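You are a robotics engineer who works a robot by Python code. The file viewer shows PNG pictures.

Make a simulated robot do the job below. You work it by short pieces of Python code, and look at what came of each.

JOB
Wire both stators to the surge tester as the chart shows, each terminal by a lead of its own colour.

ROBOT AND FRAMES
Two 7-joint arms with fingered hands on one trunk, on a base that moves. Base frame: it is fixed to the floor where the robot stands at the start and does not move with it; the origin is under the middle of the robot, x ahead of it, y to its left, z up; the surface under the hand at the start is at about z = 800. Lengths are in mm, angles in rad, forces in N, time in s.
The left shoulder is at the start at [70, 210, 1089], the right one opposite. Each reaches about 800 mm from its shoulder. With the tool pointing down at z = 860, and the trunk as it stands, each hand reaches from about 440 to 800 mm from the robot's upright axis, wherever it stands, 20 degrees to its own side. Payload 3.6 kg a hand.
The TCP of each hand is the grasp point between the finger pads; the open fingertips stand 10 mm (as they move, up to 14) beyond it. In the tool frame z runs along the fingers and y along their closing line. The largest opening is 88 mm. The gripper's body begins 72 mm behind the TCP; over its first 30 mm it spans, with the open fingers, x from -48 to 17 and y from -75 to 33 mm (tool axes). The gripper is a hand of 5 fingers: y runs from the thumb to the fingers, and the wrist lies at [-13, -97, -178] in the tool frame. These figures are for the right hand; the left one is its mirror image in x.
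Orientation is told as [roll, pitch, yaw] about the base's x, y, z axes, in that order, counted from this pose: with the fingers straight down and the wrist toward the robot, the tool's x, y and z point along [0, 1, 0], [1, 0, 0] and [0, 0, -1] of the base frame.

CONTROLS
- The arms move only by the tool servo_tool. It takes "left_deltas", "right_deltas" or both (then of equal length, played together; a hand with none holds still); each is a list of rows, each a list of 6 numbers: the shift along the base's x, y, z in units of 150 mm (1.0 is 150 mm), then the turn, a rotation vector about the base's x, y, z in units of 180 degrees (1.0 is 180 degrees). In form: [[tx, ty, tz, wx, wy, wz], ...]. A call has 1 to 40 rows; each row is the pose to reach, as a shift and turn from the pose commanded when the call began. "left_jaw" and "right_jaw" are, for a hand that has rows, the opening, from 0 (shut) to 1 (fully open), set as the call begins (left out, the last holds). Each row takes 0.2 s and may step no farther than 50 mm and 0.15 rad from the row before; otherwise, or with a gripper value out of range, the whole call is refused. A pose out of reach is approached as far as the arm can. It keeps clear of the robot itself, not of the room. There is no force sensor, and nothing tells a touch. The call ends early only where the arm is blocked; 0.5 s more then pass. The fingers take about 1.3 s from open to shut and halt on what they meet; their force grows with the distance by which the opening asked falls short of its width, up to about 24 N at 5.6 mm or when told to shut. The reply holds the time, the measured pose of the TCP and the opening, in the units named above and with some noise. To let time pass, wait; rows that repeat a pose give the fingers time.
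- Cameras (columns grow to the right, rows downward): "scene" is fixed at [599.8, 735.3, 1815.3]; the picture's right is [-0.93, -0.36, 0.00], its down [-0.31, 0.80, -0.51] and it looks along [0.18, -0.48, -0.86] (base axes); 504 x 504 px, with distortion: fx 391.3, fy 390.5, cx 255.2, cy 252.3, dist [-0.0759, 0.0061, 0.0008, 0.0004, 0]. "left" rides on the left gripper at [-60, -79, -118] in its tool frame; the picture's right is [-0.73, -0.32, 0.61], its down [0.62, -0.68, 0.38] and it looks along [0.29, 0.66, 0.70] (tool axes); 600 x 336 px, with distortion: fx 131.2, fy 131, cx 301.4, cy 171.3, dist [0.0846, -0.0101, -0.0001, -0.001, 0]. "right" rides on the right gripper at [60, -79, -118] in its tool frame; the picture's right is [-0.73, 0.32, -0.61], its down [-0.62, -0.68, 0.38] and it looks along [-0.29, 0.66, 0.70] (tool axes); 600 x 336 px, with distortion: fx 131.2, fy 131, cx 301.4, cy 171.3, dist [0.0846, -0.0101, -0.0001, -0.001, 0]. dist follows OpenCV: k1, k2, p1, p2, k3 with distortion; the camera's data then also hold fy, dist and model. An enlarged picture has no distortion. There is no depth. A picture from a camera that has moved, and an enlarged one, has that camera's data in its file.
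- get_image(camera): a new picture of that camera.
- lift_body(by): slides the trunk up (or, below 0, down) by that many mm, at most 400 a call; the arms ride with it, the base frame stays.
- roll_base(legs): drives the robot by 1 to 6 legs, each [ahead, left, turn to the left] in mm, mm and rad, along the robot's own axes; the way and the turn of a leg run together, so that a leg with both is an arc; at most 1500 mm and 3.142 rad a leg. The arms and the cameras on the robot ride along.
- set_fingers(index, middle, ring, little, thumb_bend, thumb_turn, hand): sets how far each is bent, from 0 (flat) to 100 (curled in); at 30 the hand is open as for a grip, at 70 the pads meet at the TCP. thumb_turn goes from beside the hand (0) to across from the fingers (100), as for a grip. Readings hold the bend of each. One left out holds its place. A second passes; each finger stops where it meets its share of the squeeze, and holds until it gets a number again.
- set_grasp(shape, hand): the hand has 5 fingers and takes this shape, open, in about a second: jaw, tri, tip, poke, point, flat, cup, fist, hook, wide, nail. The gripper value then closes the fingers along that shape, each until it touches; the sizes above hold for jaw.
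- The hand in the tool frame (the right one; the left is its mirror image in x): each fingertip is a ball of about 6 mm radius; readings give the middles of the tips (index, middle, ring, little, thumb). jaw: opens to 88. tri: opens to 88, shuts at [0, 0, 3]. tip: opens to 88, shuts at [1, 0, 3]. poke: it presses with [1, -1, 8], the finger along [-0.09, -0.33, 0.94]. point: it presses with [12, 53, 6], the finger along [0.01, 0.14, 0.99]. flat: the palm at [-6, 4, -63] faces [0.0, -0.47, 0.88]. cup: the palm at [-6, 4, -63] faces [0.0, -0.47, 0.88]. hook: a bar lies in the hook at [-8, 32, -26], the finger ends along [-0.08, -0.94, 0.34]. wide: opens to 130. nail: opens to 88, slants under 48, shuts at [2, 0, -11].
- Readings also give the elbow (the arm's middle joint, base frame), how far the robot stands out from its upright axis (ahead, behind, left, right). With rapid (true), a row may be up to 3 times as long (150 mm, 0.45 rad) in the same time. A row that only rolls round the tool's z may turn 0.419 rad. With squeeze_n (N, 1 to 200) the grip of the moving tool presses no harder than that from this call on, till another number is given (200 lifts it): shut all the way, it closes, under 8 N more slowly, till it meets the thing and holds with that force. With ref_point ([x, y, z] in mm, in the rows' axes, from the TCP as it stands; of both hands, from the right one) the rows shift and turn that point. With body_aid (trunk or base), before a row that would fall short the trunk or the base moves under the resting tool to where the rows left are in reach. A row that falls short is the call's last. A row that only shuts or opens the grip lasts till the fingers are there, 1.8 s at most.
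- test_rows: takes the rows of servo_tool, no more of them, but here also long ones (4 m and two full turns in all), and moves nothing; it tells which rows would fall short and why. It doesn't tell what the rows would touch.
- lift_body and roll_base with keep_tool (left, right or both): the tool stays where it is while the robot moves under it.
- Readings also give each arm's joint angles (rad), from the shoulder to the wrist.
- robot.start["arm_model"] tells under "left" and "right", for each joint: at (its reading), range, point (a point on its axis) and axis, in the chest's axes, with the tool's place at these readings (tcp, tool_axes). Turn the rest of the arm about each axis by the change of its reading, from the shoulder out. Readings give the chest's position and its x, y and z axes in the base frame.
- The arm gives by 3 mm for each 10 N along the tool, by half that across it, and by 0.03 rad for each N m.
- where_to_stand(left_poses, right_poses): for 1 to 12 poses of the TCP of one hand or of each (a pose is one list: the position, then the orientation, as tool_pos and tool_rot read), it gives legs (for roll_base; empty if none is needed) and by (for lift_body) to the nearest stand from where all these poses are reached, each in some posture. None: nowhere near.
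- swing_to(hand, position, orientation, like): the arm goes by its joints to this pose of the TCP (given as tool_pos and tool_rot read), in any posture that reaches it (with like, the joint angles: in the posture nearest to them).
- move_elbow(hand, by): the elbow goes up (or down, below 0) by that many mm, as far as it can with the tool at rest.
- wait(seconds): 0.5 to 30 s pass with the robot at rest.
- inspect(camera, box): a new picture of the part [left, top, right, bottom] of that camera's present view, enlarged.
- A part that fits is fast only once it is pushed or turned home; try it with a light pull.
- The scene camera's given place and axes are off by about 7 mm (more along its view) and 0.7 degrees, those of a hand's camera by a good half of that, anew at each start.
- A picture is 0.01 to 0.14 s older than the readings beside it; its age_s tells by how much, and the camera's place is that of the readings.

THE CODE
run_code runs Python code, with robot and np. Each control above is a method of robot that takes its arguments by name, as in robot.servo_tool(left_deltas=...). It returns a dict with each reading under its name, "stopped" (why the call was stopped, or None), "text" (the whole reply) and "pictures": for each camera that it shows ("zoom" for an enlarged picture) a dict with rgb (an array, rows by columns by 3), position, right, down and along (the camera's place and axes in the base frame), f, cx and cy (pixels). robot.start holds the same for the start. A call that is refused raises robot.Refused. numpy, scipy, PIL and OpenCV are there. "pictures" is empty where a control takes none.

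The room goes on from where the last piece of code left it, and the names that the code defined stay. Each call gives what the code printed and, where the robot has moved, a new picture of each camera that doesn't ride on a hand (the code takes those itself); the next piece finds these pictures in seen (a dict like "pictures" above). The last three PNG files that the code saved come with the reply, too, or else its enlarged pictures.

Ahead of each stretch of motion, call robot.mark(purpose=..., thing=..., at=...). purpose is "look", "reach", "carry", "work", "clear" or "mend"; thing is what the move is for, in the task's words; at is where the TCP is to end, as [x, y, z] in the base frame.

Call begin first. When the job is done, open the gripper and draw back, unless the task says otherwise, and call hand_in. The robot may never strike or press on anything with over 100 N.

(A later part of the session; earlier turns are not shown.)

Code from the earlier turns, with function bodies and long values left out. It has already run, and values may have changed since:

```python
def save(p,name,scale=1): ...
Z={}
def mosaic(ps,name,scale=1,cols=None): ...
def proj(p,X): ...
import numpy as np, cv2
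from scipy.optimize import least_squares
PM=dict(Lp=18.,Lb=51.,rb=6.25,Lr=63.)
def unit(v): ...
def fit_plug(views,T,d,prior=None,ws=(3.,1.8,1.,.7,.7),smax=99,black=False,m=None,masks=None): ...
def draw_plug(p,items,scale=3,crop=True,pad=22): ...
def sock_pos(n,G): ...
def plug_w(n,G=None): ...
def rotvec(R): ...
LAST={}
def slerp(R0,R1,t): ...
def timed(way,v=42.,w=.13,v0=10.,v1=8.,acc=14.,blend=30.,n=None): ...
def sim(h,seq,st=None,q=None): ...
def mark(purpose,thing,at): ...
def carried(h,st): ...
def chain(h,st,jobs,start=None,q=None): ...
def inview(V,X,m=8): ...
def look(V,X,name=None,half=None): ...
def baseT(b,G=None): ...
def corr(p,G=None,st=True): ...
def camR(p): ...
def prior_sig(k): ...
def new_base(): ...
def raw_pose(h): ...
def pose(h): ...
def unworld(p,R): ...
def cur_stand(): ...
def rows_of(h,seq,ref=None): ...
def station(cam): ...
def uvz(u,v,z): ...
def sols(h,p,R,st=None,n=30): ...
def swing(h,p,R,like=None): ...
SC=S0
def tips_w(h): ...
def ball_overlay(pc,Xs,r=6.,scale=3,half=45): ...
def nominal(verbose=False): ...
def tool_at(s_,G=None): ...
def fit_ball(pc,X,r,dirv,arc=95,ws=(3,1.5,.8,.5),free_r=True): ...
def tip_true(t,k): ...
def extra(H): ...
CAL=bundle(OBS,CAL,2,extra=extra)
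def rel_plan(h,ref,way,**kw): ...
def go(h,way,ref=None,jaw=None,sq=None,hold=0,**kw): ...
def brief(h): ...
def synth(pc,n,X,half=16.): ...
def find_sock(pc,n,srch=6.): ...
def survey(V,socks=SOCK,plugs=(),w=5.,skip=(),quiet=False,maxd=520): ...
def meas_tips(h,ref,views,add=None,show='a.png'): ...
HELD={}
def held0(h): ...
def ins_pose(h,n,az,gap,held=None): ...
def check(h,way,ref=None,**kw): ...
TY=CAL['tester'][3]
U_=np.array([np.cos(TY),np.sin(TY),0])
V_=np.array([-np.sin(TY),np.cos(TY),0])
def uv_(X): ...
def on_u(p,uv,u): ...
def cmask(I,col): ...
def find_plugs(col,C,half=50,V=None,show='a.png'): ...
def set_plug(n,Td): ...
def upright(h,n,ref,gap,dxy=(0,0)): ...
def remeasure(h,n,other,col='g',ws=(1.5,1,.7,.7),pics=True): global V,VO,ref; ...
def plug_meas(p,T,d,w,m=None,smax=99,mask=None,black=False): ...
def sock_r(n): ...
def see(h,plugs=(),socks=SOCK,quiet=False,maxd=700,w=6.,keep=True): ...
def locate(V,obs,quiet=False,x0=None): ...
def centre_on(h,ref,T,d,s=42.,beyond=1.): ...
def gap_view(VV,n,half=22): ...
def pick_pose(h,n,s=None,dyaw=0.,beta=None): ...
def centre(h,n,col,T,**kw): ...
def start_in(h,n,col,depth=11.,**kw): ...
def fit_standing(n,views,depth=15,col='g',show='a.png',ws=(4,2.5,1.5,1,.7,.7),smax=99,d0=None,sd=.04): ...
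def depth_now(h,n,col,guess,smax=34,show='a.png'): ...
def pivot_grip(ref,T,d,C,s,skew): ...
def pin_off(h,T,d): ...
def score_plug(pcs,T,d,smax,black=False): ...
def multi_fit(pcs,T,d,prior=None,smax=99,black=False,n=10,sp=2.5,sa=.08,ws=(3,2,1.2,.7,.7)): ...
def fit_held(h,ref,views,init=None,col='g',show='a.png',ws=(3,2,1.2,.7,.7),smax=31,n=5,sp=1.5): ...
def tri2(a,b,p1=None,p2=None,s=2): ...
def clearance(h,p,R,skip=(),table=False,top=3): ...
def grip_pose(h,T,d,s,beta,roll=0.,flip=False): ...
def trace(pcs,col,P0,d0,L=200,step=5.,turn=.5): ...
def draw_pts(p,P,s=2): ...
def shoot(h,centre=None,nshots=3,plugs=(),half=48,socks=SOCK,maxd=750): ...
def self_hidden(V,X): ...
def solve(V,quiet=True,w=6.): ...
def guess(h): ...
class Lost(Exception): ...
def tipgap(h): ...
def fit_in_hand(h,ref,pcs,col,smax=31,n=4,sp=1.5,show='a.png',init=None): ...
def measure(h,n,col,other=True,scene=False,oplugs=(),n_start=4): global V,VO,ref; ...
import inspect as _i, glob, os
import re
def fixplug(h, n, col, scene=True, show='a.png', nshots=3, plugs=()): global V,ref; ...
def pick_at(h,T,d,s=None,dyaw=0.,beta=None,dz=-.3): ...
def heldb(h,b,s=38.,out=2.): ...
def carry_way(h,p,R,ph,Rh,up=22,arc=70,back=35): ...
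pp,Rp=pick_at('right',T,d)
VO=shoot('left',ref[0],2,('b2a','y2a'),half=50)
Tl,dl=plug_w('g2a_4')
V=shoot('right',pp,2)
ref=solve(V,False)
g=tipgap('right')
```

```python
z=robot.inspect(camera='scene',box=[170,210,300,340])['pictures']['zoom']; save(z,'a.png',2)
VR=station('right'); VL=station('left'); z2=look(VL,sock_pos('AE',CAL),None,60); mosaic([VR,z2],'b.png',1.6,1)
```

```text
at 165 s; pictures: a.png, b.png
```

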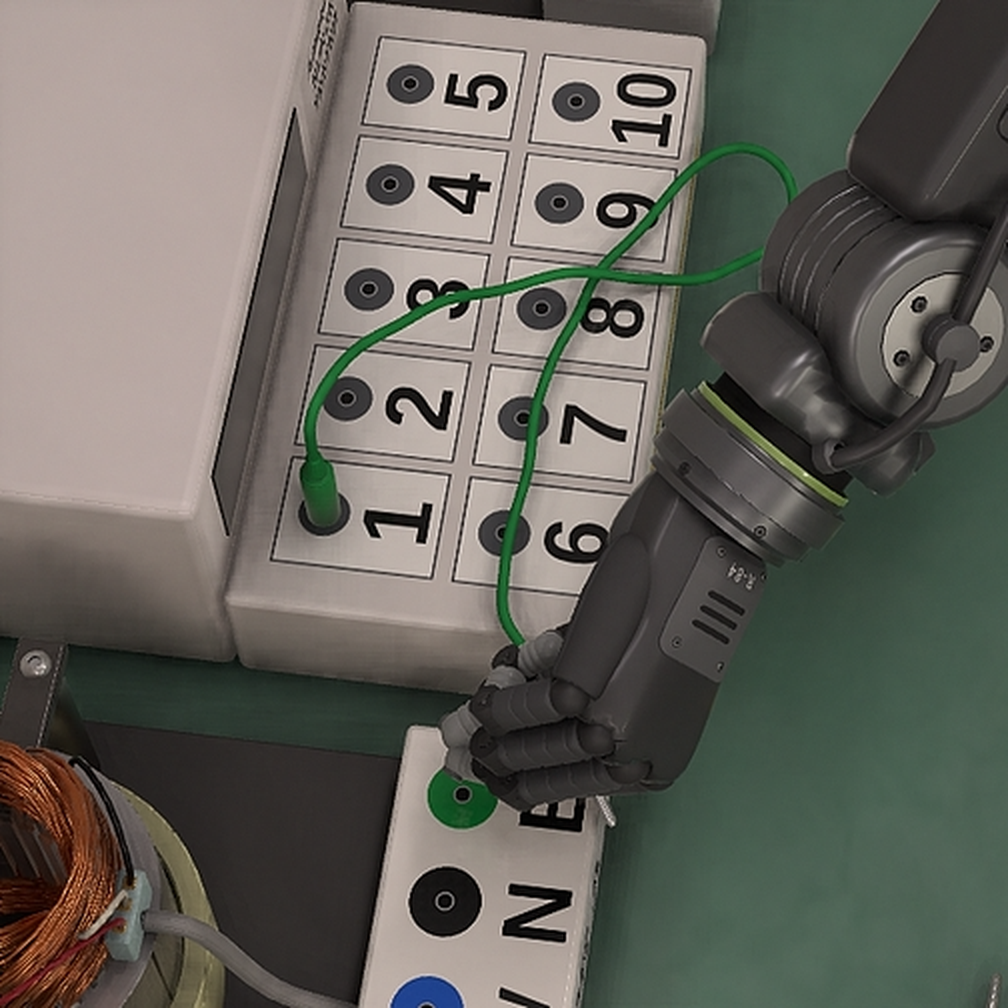

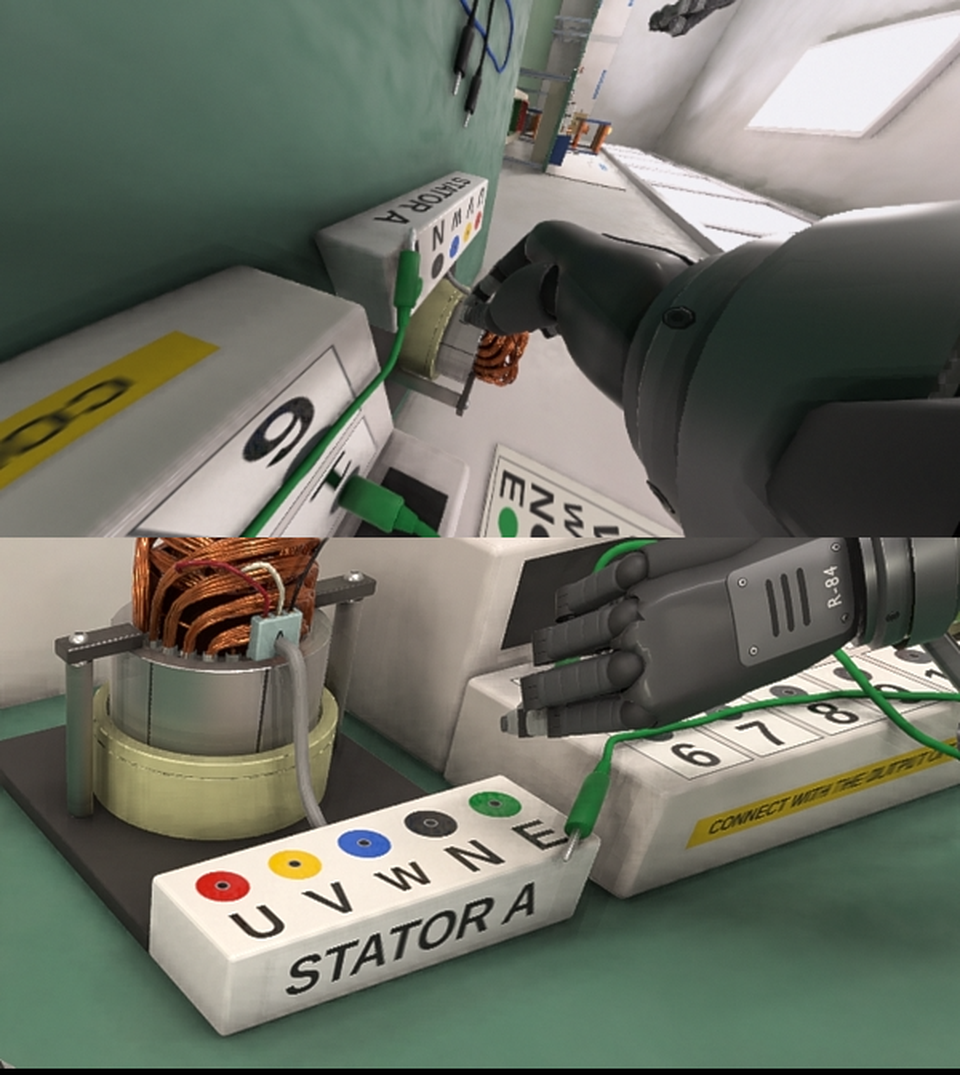

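```python
fs=sorted(glob.glob('*'),key=os.path.getmtime); print(len(fs),os.getcwd()); print([f for f in fs if not f.endswith('zoom.png')][:400])
print([k for k in Z if re.fullmatch(r'[RL]\d+',k)])
print(robot.start.keys())
```

```text
25 /workdir/runs/start0
['now.json', 'printed.txt', 'l.png', 'r.png', 'lib1.py', 'lib2.py', 'lib3.py', 'lib4.py', 'lib5.py', 'lib6.py', 'lib7.py', 'left.png', 'right.png', 'lib8.py', 'lib9.py', 'lib10.py', 'lib11.py', 'lib12.py', 'c.png', 'lib13.py', 'lib14.py', 'lib15.py', 'a.png', 'pics', 'b.png']
['L0', 'R0', 'L1', 'R2', 'L3', 'R4', 'R5', 'R6', 'L7', 'R8', 'R9', 'R10', 'L11', 'R12', 'L13', 'R14', 'R15', 'L16', 'R17', 'R18', 'R19', 'R20', 'L21', 'R22', 'L23', 'R24', 'L25', 'R26', 'L27', 'R28', 'L29', 'R30', 'L31', 'R32', 'L33', 'R34', 'L35', 'R36', 'R37', 'R38', 'L39', 'R40', 'R41', 'R42', 'R43', 'R44', 'L45', 'R46', 'R47', 'L48', 'R49', 'L50', 'R51', 'L52', 'R53', 'R54', 'R55', 'L56', 'R57', 'R58', 'L59', 'R60', 'L61', 'R62', 'L63', 'R64', 'L65', 'R66', 'L67', 'R68', 'L69', 'R70', 'L71', 'R72', 'L73', 'R74', 'L75', 'R76', 'L77', 'R78', 'L79', 'R80', 'L81', 'R82', 'R83', 'L84', 'R85', 'R86', 'L87', 'L88', 'R89', 'R90', 'L91']
dict_keys(['stopped', 'text', 'time_s', 'left_tool_pos', 'left_tool_rot', 'left_gripper_width', 'left_shape', 'left_bend', 'left_fingertips', 'left_joint angles', 'left_elbow', 'right_tool_pos', 'right_tool_rot', 'right_gripper_width', 'right_shape', 'right_bend', 'right_fingertips', 'right_joint angles', 'right_elbow', 'trunk travel left (down, up)', 'robot x, y, heading', 'stands out', 'chest position', 'chest axes', 'pictures', 'arm_model'])
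at 165 s; pictures: none, as the robot has not moved
```

```python
ks=[k for k in Z if re.fullmatch(r'R\d+',k)]
ims=[]
for k in ks:
    I=cv2.resize(Z[k]['rgb'][135:235,240:360],None,fx=2,fy=2,interpolation=cv2.INTER_CUBIC).copy(); cv2.putText(I,k,(4,18),0,.6,(255,255,0),2); ims.append(I)
mosaic(ims[:30],'a.png',1,6); mosaic(ims[30:],'b.png',1,6); print(len(ims))
```

```text
56
at 165 s; pictures: a.png, b.png
```

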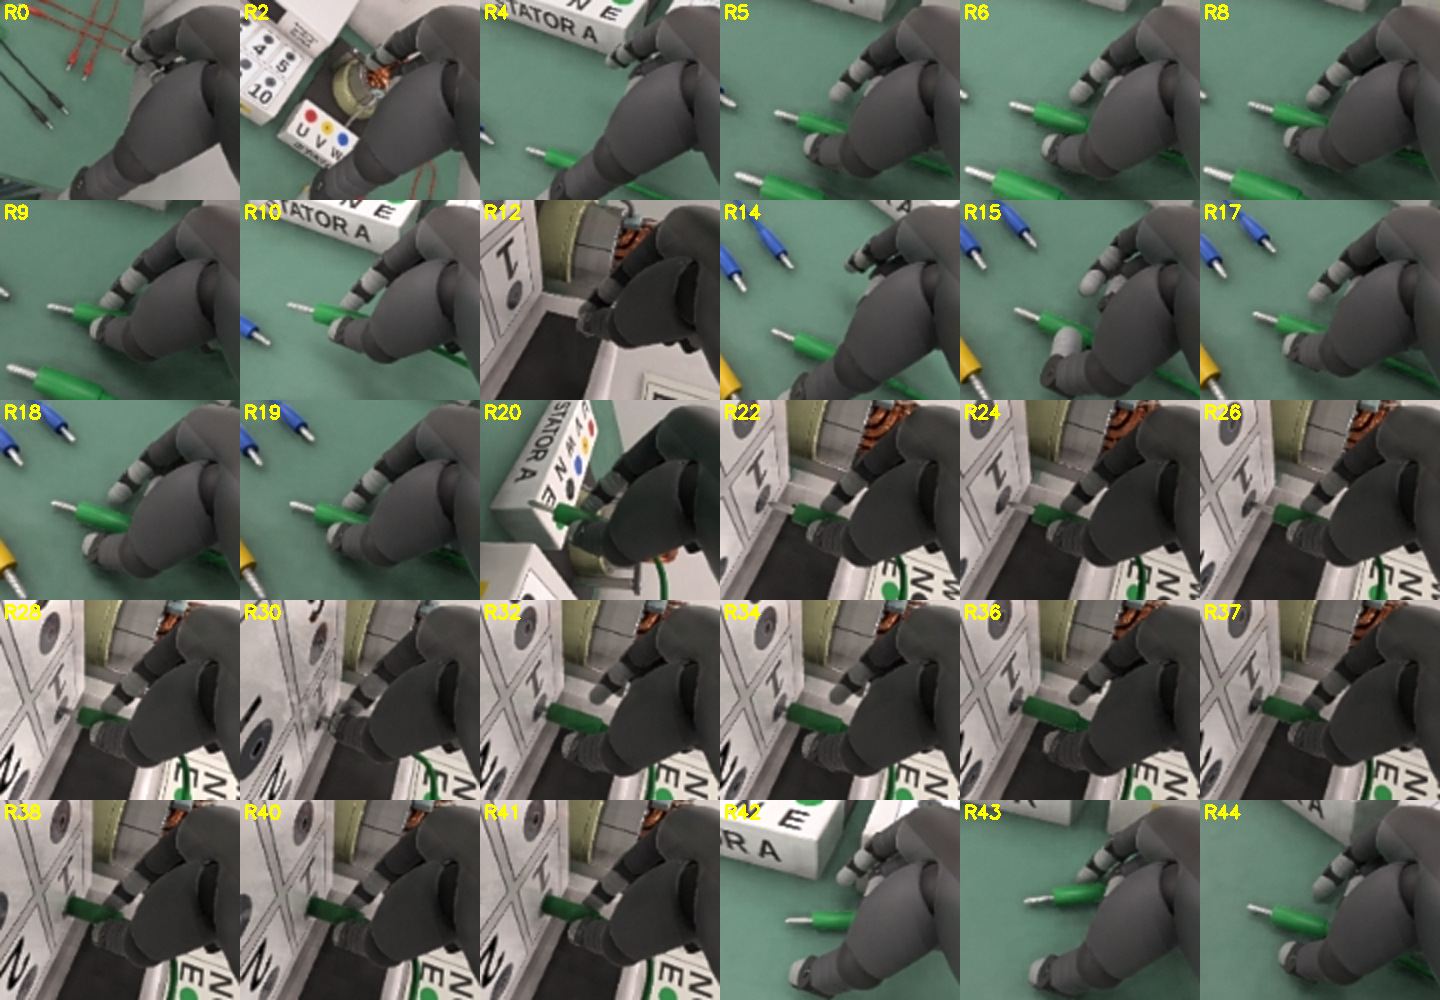

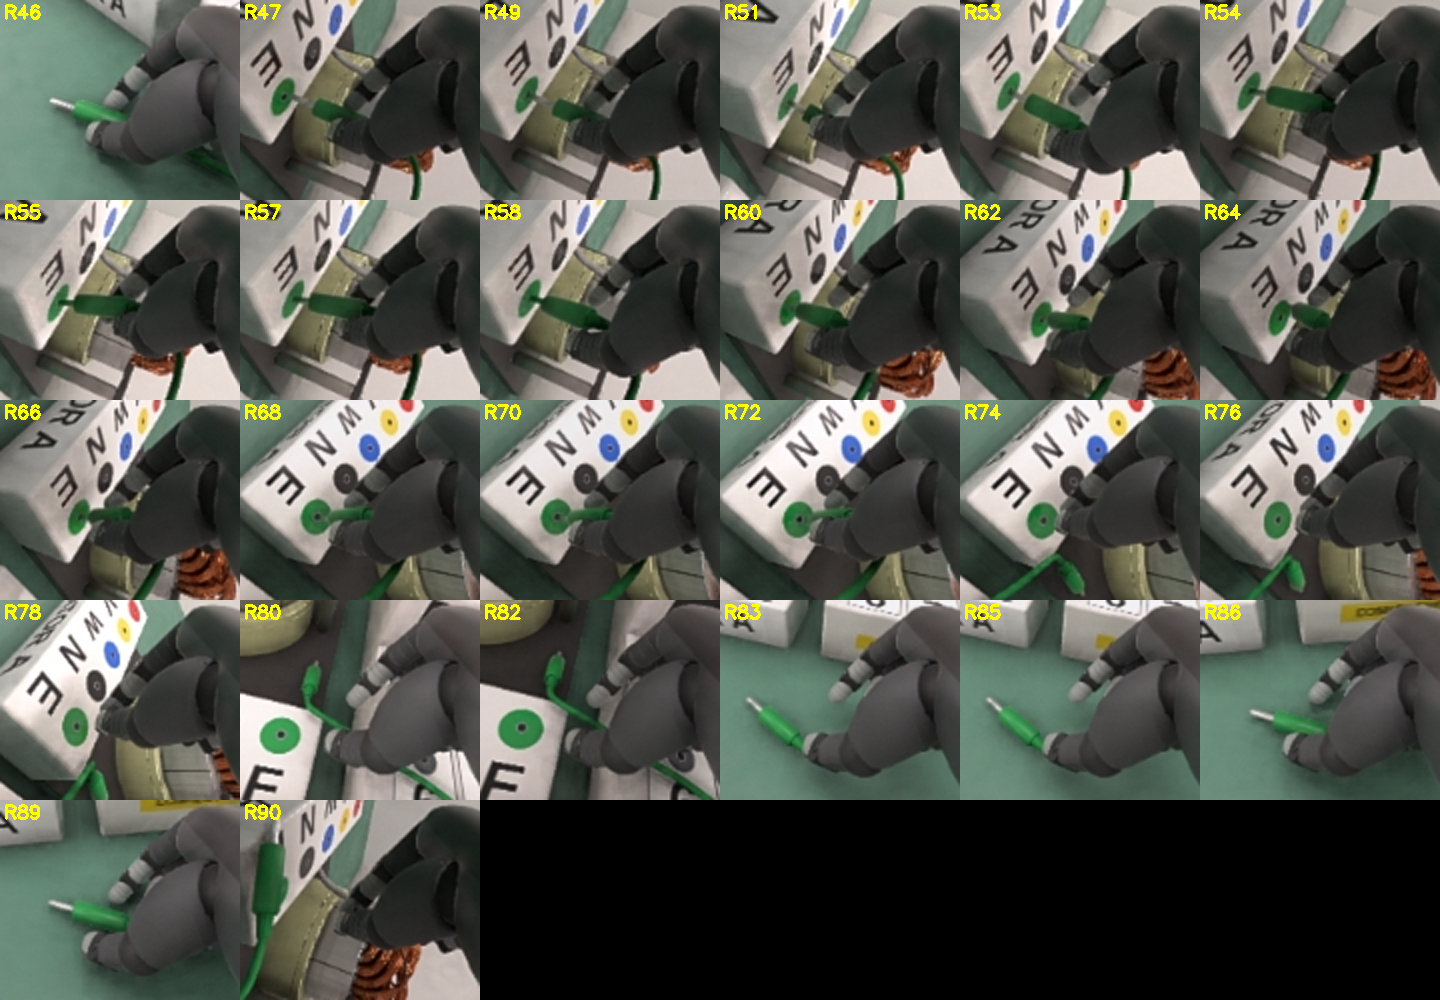

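```python
print([k for k in Z if k.startswith(('R15','L16','R14','R17'))]); keys=list(Z); i=keys.index('R15'); print(keys[i:i+40])
pf=sorted(glob.glob('pics/*'),key=os.path.getmtime); print(len(pf),pf[:5],pf[-5:])
a=cv2.resize(Z['R15']['rgb'][140:240,250:360],None,fx=6,fy=6,interpolation=cv2.INTER_CUBIC)
L=Z['L16']; X=Z['R15']['tool'][0]; u=proj(corr(L),X).astype(int); b=cv2.resize(L['rgb'][max(0,u[1]-35):u[1]+25,u[0]-30:u[0]+40],None,fx=10,fy=10,interpolation=cv2.INTER_CUBIC)
mosaic([a,b],'a.png')
```

```text
['R14', 'R14_s1_200', 'R14_s3_201', 'R14_s5_202', 'R14_s10_203', 'R14_sAU_204', 'R14_sAE_205', 'R14_b2a_206', 'R14_b2b_207', 'R14_g2b_1_208', 'R15', 'R15_s1_210', 'R15_s3_211', 'R15_s9_212', 'R15_sAU_213', 'R15_sAE_214', 'R15_b2a_215', 'R15_b2b_216', 'R15_g2b_1_217', 'L16', 'L16_s1_219', 'L16_sAU_220', 'L16_b2a_221', 'L16_b2b_222', 'L16_y2a_223', 'R17', 'R17_s1_225', 'R17_s3_226', 'R17_s4_227', 'R17_sAU_228', 'R17_sAE_229', 'R17_b2a_230', 'R17_b2b_231', 'R17_g2b_1_232']
['R15', 'R15_s1_210', 'R15_s3_211', 'R15_s9_212', 'R15_sAU_213', 'R15_sAE_214', 'R15_b2a_215', 'R15_b2b_216', 'R15_g2b_1_217', 'L16', 'L16_s1_219', 'L16_sAU_220', 'L16_b2a_221', 'L16_b2b_222', 'L16_y2a_223', 'R17', 'R17_s1_225', 'R17_s3_226', 'R17_s4_227', 'R17_sAU_228', 'R17_sAE_229', 'R17_b2a_230', 'R17_b2b_231', 'R17_g2b_1_232', 'R18', 'R18_s1_234', 'R18_s3_235', 'R18_sAU_236', 'R18_sAE_237', 'R18_b2a_238', 'R18_b2b_239', 'R18_g2b_1_240', 'R19', 'R19_s1_242', 'R19_s3_243', 'R19_sAU_244', 'R19_sAE_245', 'R19_b2a_246', 'R19_b2b_247', 'R20']
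1822 ['pics/669_zoom.json', 'pics/011_zoom.png', 'pics/106_zoom.png', 'pics/001_scene.png', 'pics/408_zoom.png'] ['pics/620_scene.png', 'pics/344_right.json', 'pics/439_right.json', 'pics/564_zoom.json', 'pics/123_zoom.png']
at 165 s; pictures: a.png
```

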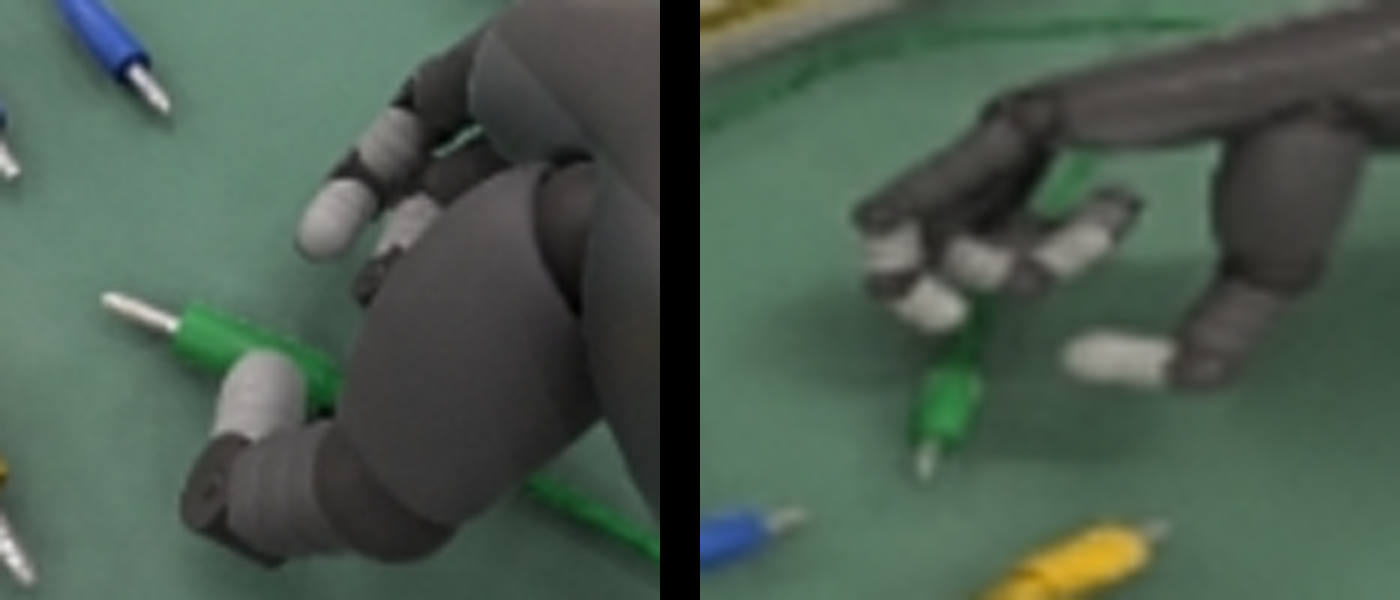

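```python
X0=uvz(832,198,CAL['zt'][0]+54)
V=shoot('right',X0,3,half=60); ref=solve(V,False); VO=shoot('left',X0,2,('b2a','y2a','k2a'),half=45); solve(VO,False)
pcs=[corr(Z[V['main']]),corr(Z[VO['main']])]
d0=unit(-.62*U_+.75*V_+[0,0,-.1]); T0=X0+32*d0
T,d,q=multi_fit(pcs,T0,d0,lambda T,d:np.r_[(T-T0)/20,(d-d0)/.5],99,False,30,5,.2)
print(uv_(T),uv_(T-50*d),'yaw rel',np.degrees(np.arctan2(d[1],d[0])-TY),'slope',np.degrees(np.arcsin(d[2])),q)
mosaic([draw_plug(pc,[(T,d)],2,pad=60)[:660,:900] for pc in pcs],'a.png'); GP=(T,d)
print(LAST['right_bend'],LAST['right_fingertips'],LAST['left_fingertips'],LAST['left_bend'])
```

```text
locate: true-reading [ 3.7  1.7 -3.6] [-0.      0.0012  0.0002] sd [0.17 0.07 0.09] res 0.3 0.8   R92 saw 1 6 AN AU AV AW
  locate: true-reading [-0.9  2.6  1.6] [ 0.0005 -0.002  -0.0014] sd [0.71 0.62 0.76] res 0.2 0.9   L93 saw AE AN AU AV AW b2a k2a y2a
[812.9 215.   44.5] [839.7 176.5  62. ] yaw rel 124.91655441810849 slope -20.393833408472517 (1.12, [(0.65, 79, 131), (0.55, 64, 108)])
[69.0, 96.0, 97.0, 98.0, 70.0, 100.0] [[1.4, 5.2, 3.5], [-7.0, -4.4, -43.1], [-21.4, -6.3, -48.2], [-30.0, -7.8, -53.7], [0.1, -3.7, 3.0]] [[-5.4, 48.8, 1.7], [10.2, 50.2, 3.0], [22.7, 50.1, 0.3], [35.9, 47.6, -15.9], [0.1, -50.2, 0.9]] [30.0, 30.0, 30.0, 30.0, 30.0, 97.0]
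at 165 s; pictures: a.png
```

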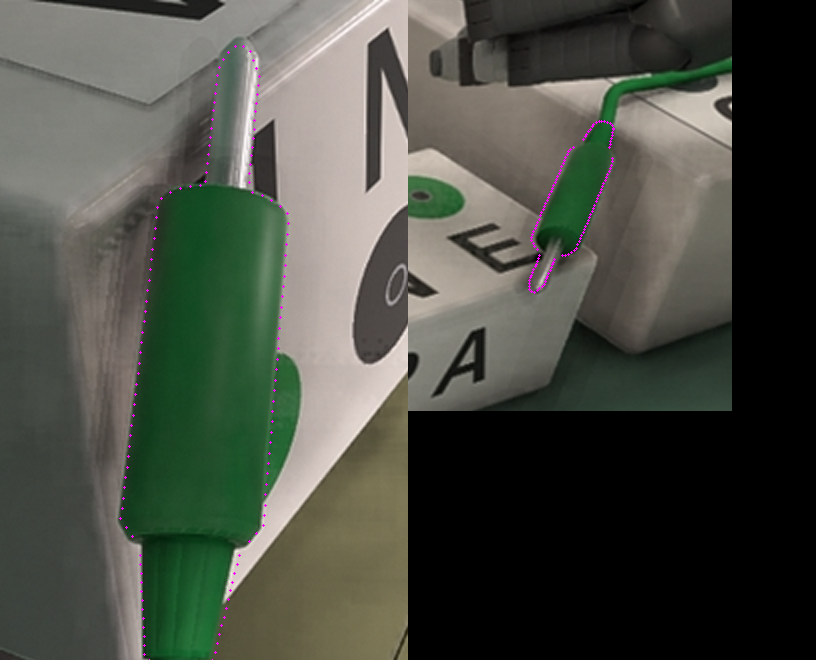

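```python
def grip_sim(P0,beta,off,N,mode,T=12,dt=.1,c=.23,rt=5.,k=(5,8,6),kn=14.,delay=None,skew=0.,load=np.zeros(3),torque=np.zeros(3),share=None,verbose=True):
    P=np.array(P0,float); n=len(P); sg=np.array([-1.]*(n-1)+[1.]); share=np.array(share or [1/(n-1)]*(n-1)+[1.])*N; k=np.array(k,float)
    b=np.radians(beta); d=unit([np.cos(b),np.sin(np.radians(skew)),np.sin(b)]); X=np.array(off,float); B=P.copy(); out=[]; F=np.zeros(n); delay=delay or [0]*n; frozen=False
    for it in range(int(T/dt)+1):
        t=it*dt
        for j in range(n):
            if t<delay[j]: continue
            e=share[j]-F[j]
            if mode=='spring':
                if F[-1]>=N*.97: frozen=True
                if not frozen: P[j,1]+=sg[j]*min(.6,max(.05,(N-F[-1])/25))
            else:
                st=np.clip(e/12,-.6,.6) if F[j]>0 else .6
                if st>0 or mode=='servo': P[j,1]+=sg[j]*st
        def geo(X,d,B):
            r=B-X; r=r-np.outer(r@d,d); D=np.linalg.norm(r,axis=1); return r/D[:,None],12-D
        nn,pen=geo(X,d,B); act=pen>0; Cp=B-nn*6
        def res(x):
            v,w,dB=x[:3],x[3:6]/10,x[6:].reshape(n,3); d1=unit(d+np.cross(w,d)); _,pe=geo(X+v,d1,B+dB); sl=v+np.cross(w,Cp-X)-dB; sl-=nn*(sl*nn).sum(1)[:,None]
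            g=1/np.sqrt(c*dt); fr=act.sum()>=2
            return np.r_[((B+dB-P)*np.sqrt(k)).ravel(),np.sqrt(kn)*np.maximum(pe,0),(sl*act[:,None]*g).ravel(),(nn@w)*rt*g*act,(x[:6]*.3-(np.r_[load,torque/10]/.3 if fr else 0))]
        x=least_squares(res,np.zeros(6+3*n),method='lm').x; X=X+x[:3]; d=unit(d+np.cross(x[3:6]/10,d)); B=B+x[6:].reshape(n,3); F=(P-B)[:,1]*k[1]*sg; F[F<1e-3]=0
        if it%20==0:
            s=(B[-1]-X)@d; Q=X+s*d; out.append('t%d b%.0f sk%.0f s%.1f (%.1f,%.1f,%.1f) F%s'%(t,np.degrees(np.arctan2(d[2],d[0])),np.degrees(np.arcsin(d[1])),-s,*Q,F.round(0).astype(int)))
        if P[-1,1]>P[:-1,1].min()+3: out.append('lost at %.1f'%t); break
    if verbose: print(mode,N,beta,' | '.join(out))
grip_sim([[0,12.5,0],[0,-12.5,0]],40,1.9*np.array([-.64,0,.77]),5,'ratchet',T=20)
for mode in('spring','ratchet','servo'):
    for N in(10,22):
        grip_sim([[5,13,0],[-9,13,0],[0,-13,0]],45,[-.5,0,2],N,mode,T=14)
```

```text
ratchet 5 40 t0 b40 sk0 s0.0 (-1.2,0.0,1.5) F[0 0] | t2 b40 sk-0 s0.0 (-2.9,0.0,3.4) F[5 5] | t4 b40 sk-0 s0.0 (-3.4,0.0,4.0) F[5 5] | t6 b40 sk-0 s0.0 (-4.0,0.0,4.8) F[5 5] | t8 b40 sk0 s0.0 (-4.6,0.0,5.5) F[5 5] | t10 b40 sk-0 s0.0 (-5.3,0.0,6.3) F[4 4] | t12 b40 sk0 s0.0 (-6.0,0.0,7.1) F[4 4] | t14 b40 sk0 s0.0 (-6.6,0.0,7.8) F[4 4] | t16 b40 sk-0 s0.0 (-7.1,0.0,8.4) F[4 4] | t18 b40 sk0 s0.0 (-7.4,0.0,8.9) F[4 4] | t20 b40 sk0 s0.0 (-7.7,0.0,9.1) F[4 4]
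spring 10 45 t0 b45 sk0 s1.1 (-1.2,0.0,1.2) F[0 0 0] | t2 b48 sk3 s1.5 (-1.8,0.1,1.0) F[5 5 9] | t4 b52 sk4 s1.9 (-2.3,0.2,1.0) F[4 5 8] | t6 b56 sk6 s2.2 (-2.8,0.3,0.8) F[3 5 7] | t8 b59 sk7 s2.6 (-3.1,0.3,0.6) F[2 5 7] | t10 b62 sk7 s2.8 (-3.4,0.3,0.4) F[1 5 6] | t12 b64 sk8 s3.0 (-3.5,0.3,0.2) F[1 5 6] | t14 b65 sk8 s3.2 (-3.6,0.4,0.1) F[1 5 6]
spring 22 45 t0 b45 sk0 s1.1 (-1.2,0.0,1.2) F[0 0 0] | t2 b50 sk6 s1.6 (-2.6,-0.5,1.3) F[10 11 21] | t4 b60 sk10 s2.4 (-4.1,-0.3,1.2) F[ 5 11 16] | t6 b65 sk13 s3.0 (-5.0,-0.5,0.9) F[ 1 12 13] | t8 b66 sk15 s3.4 (-5.8,-0.9,0.9) F[ 0 11 11] | t10 b66 sk15 s3.5 (-6.9,-1.5,1.5) F[ 0 10 10] | t12 b66 sk15 s3.5 (-8.2,-2.3,2.4) F[0 8 8] | t14 b65 sk14 s3.5 (-9.4,-3.0,3.1) F[0 5 5]
ratchet 10 45 t0 b45 sk0 s1.1 (-1.2,0.0,1.2) F[0 0 0] | t2 b48 sk5 s1.6 (-2.3,0.5,1.1) F[ 5  5 10] | t4 b52 sk5 s1.7 (-2.8,0.5,1.2) F[ 5  5 10] | t6 b57 sk5 s1.9 (-3.5,0.4,1.3) F[ 4  6 10] | t8 b61 sk5 s2.1 (-4.3,0.3,1.5) F[ 4  6 10] | t10 b65 sk5 s2.2 (-5.2,0.0,1.6) F[ 4  6 10] | t12 b67 sk6 s2.3 (-6.2,-0.2,1.8) F[ 4  6 10] | t14 b68 sk7 s2.4 (-7.2,-0.2,2.1) F[0 7 7]
ratchet 22 45 t0 b45 sk0 s1.1 (-1.2,0.0,1.2) F[0 0 0] | t2 b50 sk7 s1.6 (-2.6,0.1,1.2) F[10 11 21] | t4 b61 sk8 s2.1 (-4.4,0.1,1.6) F[ 9 12 21] | t6 b67 sk9 s2.3 (-6.6,-0.4,2.1) F[ 8 13 21] | lost at 7.3
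servo 10 45 t0 b45 sk0 s1.1 (-1.2,0.0,1.2) F[0 0 0] | t2 b48 sk5 s1.6 (-2.3,0.5,1.1) F[ 5  5 10] | t4 b52 sk5 s1.7 (-2.8,0.6,1.2) F[ 5  5 10] | t6 b57 sk5 s1.8 (-3.5,0.8,1.4) F[ 5  5 10] | t8 b61 sk5 s1.9 (-4.3,1.0,1.6) F[ 4  5 10] | t10 b65 sk5 s2.1 (-5.3,1.3,1.8) F[4 5 9] | t12 b67 sk5 s2.2 (-6.3,1.6,2.0) F[4 5 9] | t14 b68 sk8 s2.5 (-7.3,2.6,2.1) F[0 7 7]
servo 22 45 t0 b45 sk0 s1.1 (-1.2,0.0,1.2) F[0 0 0] | t2 b50 sk7 s1.6 (-2.6,0.1,1.2) F[10 11 21] | t4 b61 sk7 s2.0 (-4.4,0.6,1.7) F[ 9 12 21] | t6 b67 sk8 s2.2 (-6.7,1.3,2.2) F[ 8 12 20] | lost at 7.2
at 165 s; pictures: none, as the robot has not moved
```

```python
open('lib16.py','w').write('''
def minclear(h,way,ref=None,**kw):
    seq=timed([ref or pose(h)]+way,v=12,w=.06); c=[clearance(h,p,R,top=1,**kw)[0]+(i,) for i,(p,R) in enumerate(seq)]; return min(c),len(seq)
def outv(h,R,d):
    z=R[:,2]; return unit(z-(z@d)*d)
''');exec(open('lib16.py').read())
T,d=GP
pg,Rg=grip_pose('right',T,d,38,np.radians(38))
print(uv_(pg),np.round(Rg.T@d,2),clearance('right',pg,Rg))
o=outv('right',Rg,d); pre=pg-o*16
p0,R0=V['ref']
way=[(p0+(pre-p0)*.4+[0,0,22],slerp(R0,Rg,.5)),(pre-o*14,slerp(R0,Rg,.95)),(pre,Rg)]
print(minclear('right',way,V['ref'],table=True)); check('right',way,V['ref'])
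ph,Rh=ins_pose('right','AE',15,8,heldb('right',36,out=0))
w2=[(pg+[0,0,25],Rg),((pg+ph)/2+[0,0,40],slerp(Rg,Rh,.5)),(ph+[0,0,14],slerp(Rg,Rh,.95)),(ph,Rh)]
print(sim('right',timed([V['ref']]+way+[(pg,Rg)]+w2)),minclear('right',w2,(pg,Rg),table=True),np.degrees(np.linalg.norm(rotvec(Rh@Rg.T))))
```

```text
[833.2 186.8  60.2] [1.   0.   0.01] [(4.9, 'itip', 'blkA'), (10.0, 'ttip', 'blkA'), (13.2, 'ttip', 'panel')]
((19.9, 'itip', 'blkA', 21), 22)
13 {'err': 0.0, 'margin': 0.01, 'end': 0.31, 'elbow_min': 1153, 'q': [1.92, 0.08, -2.26, 1.43, 1.21, -0.72, 0.94]} every row is in reach
{'err': np.float64(0.0), 'margin': np.float64(0.01), 'end': np.float64(0.37), 'elbow_min': 1137, 'q': array([ 1.77394173,  0.32220441, -2.19656714,  1.40945381,  0.5318176 ,  0.06933206,  0.16306114])} ((15.1, 'ttip', 'panel', 0), 24) 77.03932950810909
at 165 s; pictures: scene
```

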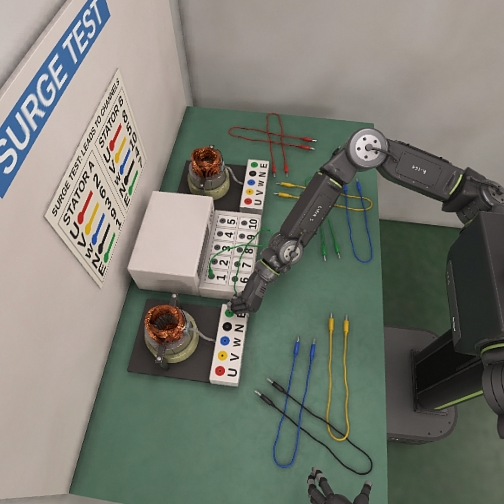

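```python
for roll in(0,15,-15):
    pg,Rg=grip_pose('right',T,d,38,40,roll)
    print(roll,uv_(pg),np.round(Rg.T@d,2),'y',Rg[:,1].round(2),clearance('right',pg,Rg))
    o=outv('right',Rg,d); pre=pg-o*16
    way=[(p0+(pre-p0)*.4+[0,0,22],slerp(R0,Rg,.5)),(pre-o*14,slerp(R0,Rg,.95)),(pre,Rg)]
    print(minclear('right',way,V['ref'],table=True)); check('right',way,V['ref'])
    w2=[(pg+[0,0,25],Rg),((pg+ph)/2+[0,0,40],slerp(Rg,Rh,.5)),(ph+[0,0,14],slerp(Rg,Rh,.95)),(ph,Rh)]
    print(sim('right',timed([V['ref']]+way+[(pg,Rg)]+w2)),minclear('right',w2,(pg,Rg),table=True),np.degrees(np.linalg.norm(rotvec(Rh@Rg.T))))
```

```text
0 [834.2 185.4  60.2] [0.77 0.   0.64] y [0.66 0.75 0.  ] [(4.9, 'itip', 'blkA'), (7.8, 'tip_', 'panel'), (10.2, 'ttip', 'blkA')]
((19.9, 'itip', 'blkA', 28), 29)
16 {'err': 19.7, 'margin': 0.0, 'end': 0.0, 'elbow_min': 1148, 'q': [1.95, 0.1, -2.56, 1.22, 0.06, 0.38, 2.61]} every row is in reach
{'err': np.float64(20.0), 'margin': np.float64(0.0), 'end': np.float64(0.51), 'elbow_min': 1115, 'q': array([ 1.68995949,  0.37114313, -2.05409363,  1.409271  , -0.86880759,  0.08993565,  1.45657097])} ((14.8, 'ttip', 'panel', 0), 30) 98.07579034663827
15 [834.7 185.6  60. ] [ 0.77 -0.    0.64] y [ 0.71  0.67 -0.24] [(0.4, 'itip', 'blkA'), (9.7, 'idip', 'blkA'), (12.4, 'ttip', 'blkA')]
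((14.9, 'itip', 'blkA', 30), 31)
17 {'err': 70.2, 'margin': 0.0, 'end': 0.0, 'elbow_min': 1150, 'q': [1.9, -0.02, -2.57, 0.96, -0.18, 0.69, 3.0]} every row is in reach
{'err': np.float64(70.7), 'margin': np.float64(0.0), 'end': np.float64(0.59), 'elbow_min': 1103, 'q': array([ 1.64205404,  0.39231185, -1.97585116,  1.40924562, -1.16826068,  0.13425728,  1.69915292])} ((12.2, 'itip', 'blkA', 0), 33) 108.11718949243075
-15 [833.8 185.1  60.3] [ 0.77 -0.    0.64] y [0.57 0.78 0.24] [(1.2, 'tip_', 'panel'), (8.4, 'ttip', 'blkA'), (9.4, 'itip', 'blkA')]
((15.1, 'tip_', 'panel', 25), 26)
15 {'err': 0.0, 'margin': 0.19, 'end': 0.19, 'elbow_min': 1145, 'q': [1.86, 0.31, -2.37, 1.37, 0.27, 0.2, 2.06]} every row is in reach
{'err': np.float64(0.0), 'margin': np.float64(0.19), 'end': np.float64(0.47), 'elbow_min': 1122, 'q': array([ 1.71461309,  0.35844719, -2.09512904,  1.40931479, -0.58220279,  0.07145534,  1.20029046])} ((9.1, 'tip_', 'panel', 0), 28) 89.0499181659774
at 165 s; pictures: scene
```

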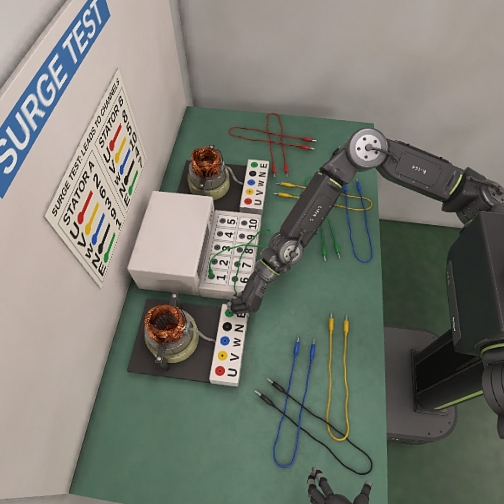

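```python
pg,Rg=grip_pose('right',T,d,39,37,-6)
o=outv('right',Rg,d); pre=pg-o*13
way=[(p0+(pre-p0)*.4+[0,0,20],slerp(R0,Rg,.5)),(pre-o*14,slerp(R0,Rg,.95)),(pre,Rg)]
print(clearance('right',pg,Rg),minclear('right',way,V['ref'],table=True))
if check('right',way,V['ref']):
    mark('mend','green lead, second plug, lying on the block',pg)
    go('right',way,V['ref'],jaw=.27,hold=1,v1=4)
    V=shoot('right',T-25*d,3,half=55); ref=solve(V,False); VO=shoot('left',T-25*d,2,('b2a','y2a'),half=45); solve(VO,False)
    pcs=[corr(Z[V['main']]),corr(Z[VO['main']])]; T0,d0=GP
    T,d,q=multi_fit(pcs,T0,d0,lambda T,d:np.r_[(T-T0)/5,(d-d0)/.1],45,False,8,1.5,.05)
    print((T-T0).round(1),(d-d0).round(3),q); mosaic([draw_plug(pc,[(T,d)],2,pad=60)[:660,:900] for pc in pcs],'a.png')
    pg,Rg=grip_pose('right',T,d,39,37,-6); print('to go (tool)',((pg-ref[0])@ref[1]).round(1),rotvec(Rg@ref[1].T).round(3))
```

```text
[(5.1, 'tip_', 'panel'), (7.1, 'itip', 'blkA'), (10.2, 'ttip', 'blkA')] ((16.0, 'ttip', 'panel', 26), 27)
15 {'err': 10.3, 'margin': 0.0, 'end': 0.0, 'elbow_min': 1147, 'q': [1.97, 0.13, -2.57, 1.31, 0.27, 0.26, 2.31]} every row is in reach
rows 17 off [ 4.5 -0.2 -1.3] [-0.004 -0.005  0.002] right t 168.1 p [763.3 377.6 871.3] w 21.6 tips [0.0, 16.5, 4.0] [-0.3, -17.9, 3.4] elbow [ 572.   68. 1198.] q [ 2.    0.14 -2.58  1.34  0.29  0.25  2.29] chest z 1092.5 stopped None
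  locate: true-reading [-0.1  2.2 -1.7] [-0.0003  0.0029  0.0021] sd [0.15 0.15 0.17] res 0.2 0.3   R94 saw 6 7 AE AN AV AW
  locate: true-reading [-0.6  2.6  1.5] [ 0.0002 -0.0017 -0.0021] sd [0.77 0.67 0.77] res 0.2 0.8   L95 saw AE AN AU AV AW b2a y2a
[ 1.1 -0.5 -1.3] [ 0.042  0.017 -0.048] (1.17, [(0.35, 55, 83), (0.66, 55, 84)])
to go (tool) [-7.4 -1.9 10.3] [-0.03  -0.035 -0.048]
at 168 s; pictures: scene, a.png
```

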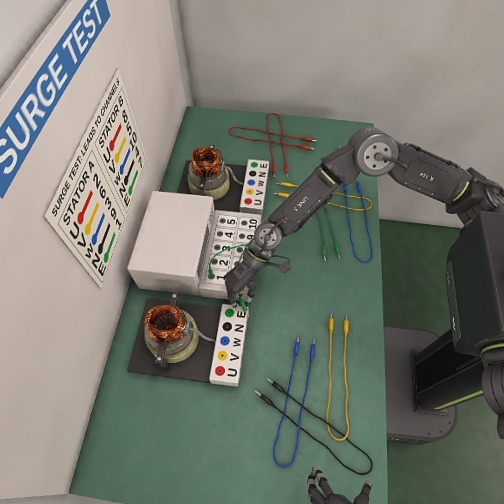

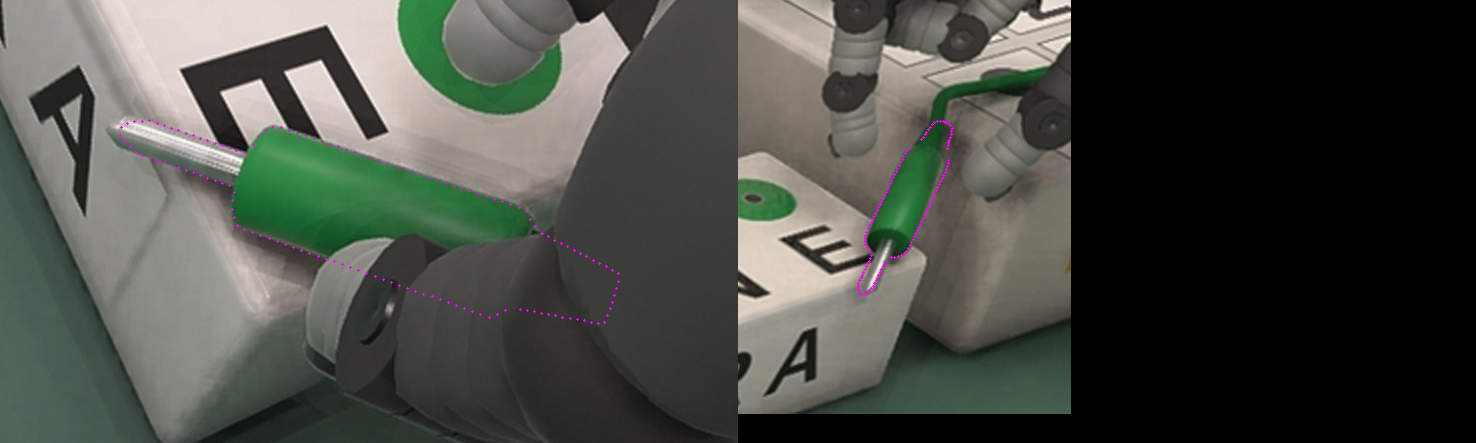

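```python
pcs=[corr(Z[k+'_c']) for k in('R92','R94','L95')]
T,d,q=multi_fit(pcs,T0,d0,lambda T,d:np.r_[(T-T0)/5,(d-d0)/.1],99,False,8,1.,.04)
print((T-T0).round(1),(d-d0).round(3),q); mosaic([draw_plug(pc,[(T,d)],2,pad=30)[:660,:700] for pc in pcs],'a.png')
pg,Rg=grip_pose('right',T,d,39,37,-6); print('to go (tool)',((pg-ref[0])@ref[1]).round(1),rotvec(Rg@ref[1].T).round(3), uv_(T-18*d), uv_(T-39*d))
print(PM); print(inspect_src if 0 else '')
import time as _t; t0=_t.time(); fit_plug(pcs[:2],T,d); t1=_t.time(); solve(V); t2=_t.time(); print(t1-t0,t2-t1)
```

```text
[-0.1 -0.9  0.5] [ 0.009  0.006 -0.007] (1.5, [(0.74, 75, 127), (0.5, 59, 83), (0.79, 63, 107)])
to go (tool) [-7.5 -1.9 10.1] [ 0.    -0.003 -0.015] [822.  200.2  51.4] [833.  184.   58.9]
{'Lp': 18.0, 'Lb': 49.7, 'rb': 6.05, 'Lr': 60.7}

0.4541635513305664 1.194225788116455
at 168 s; pictures: a.png
```

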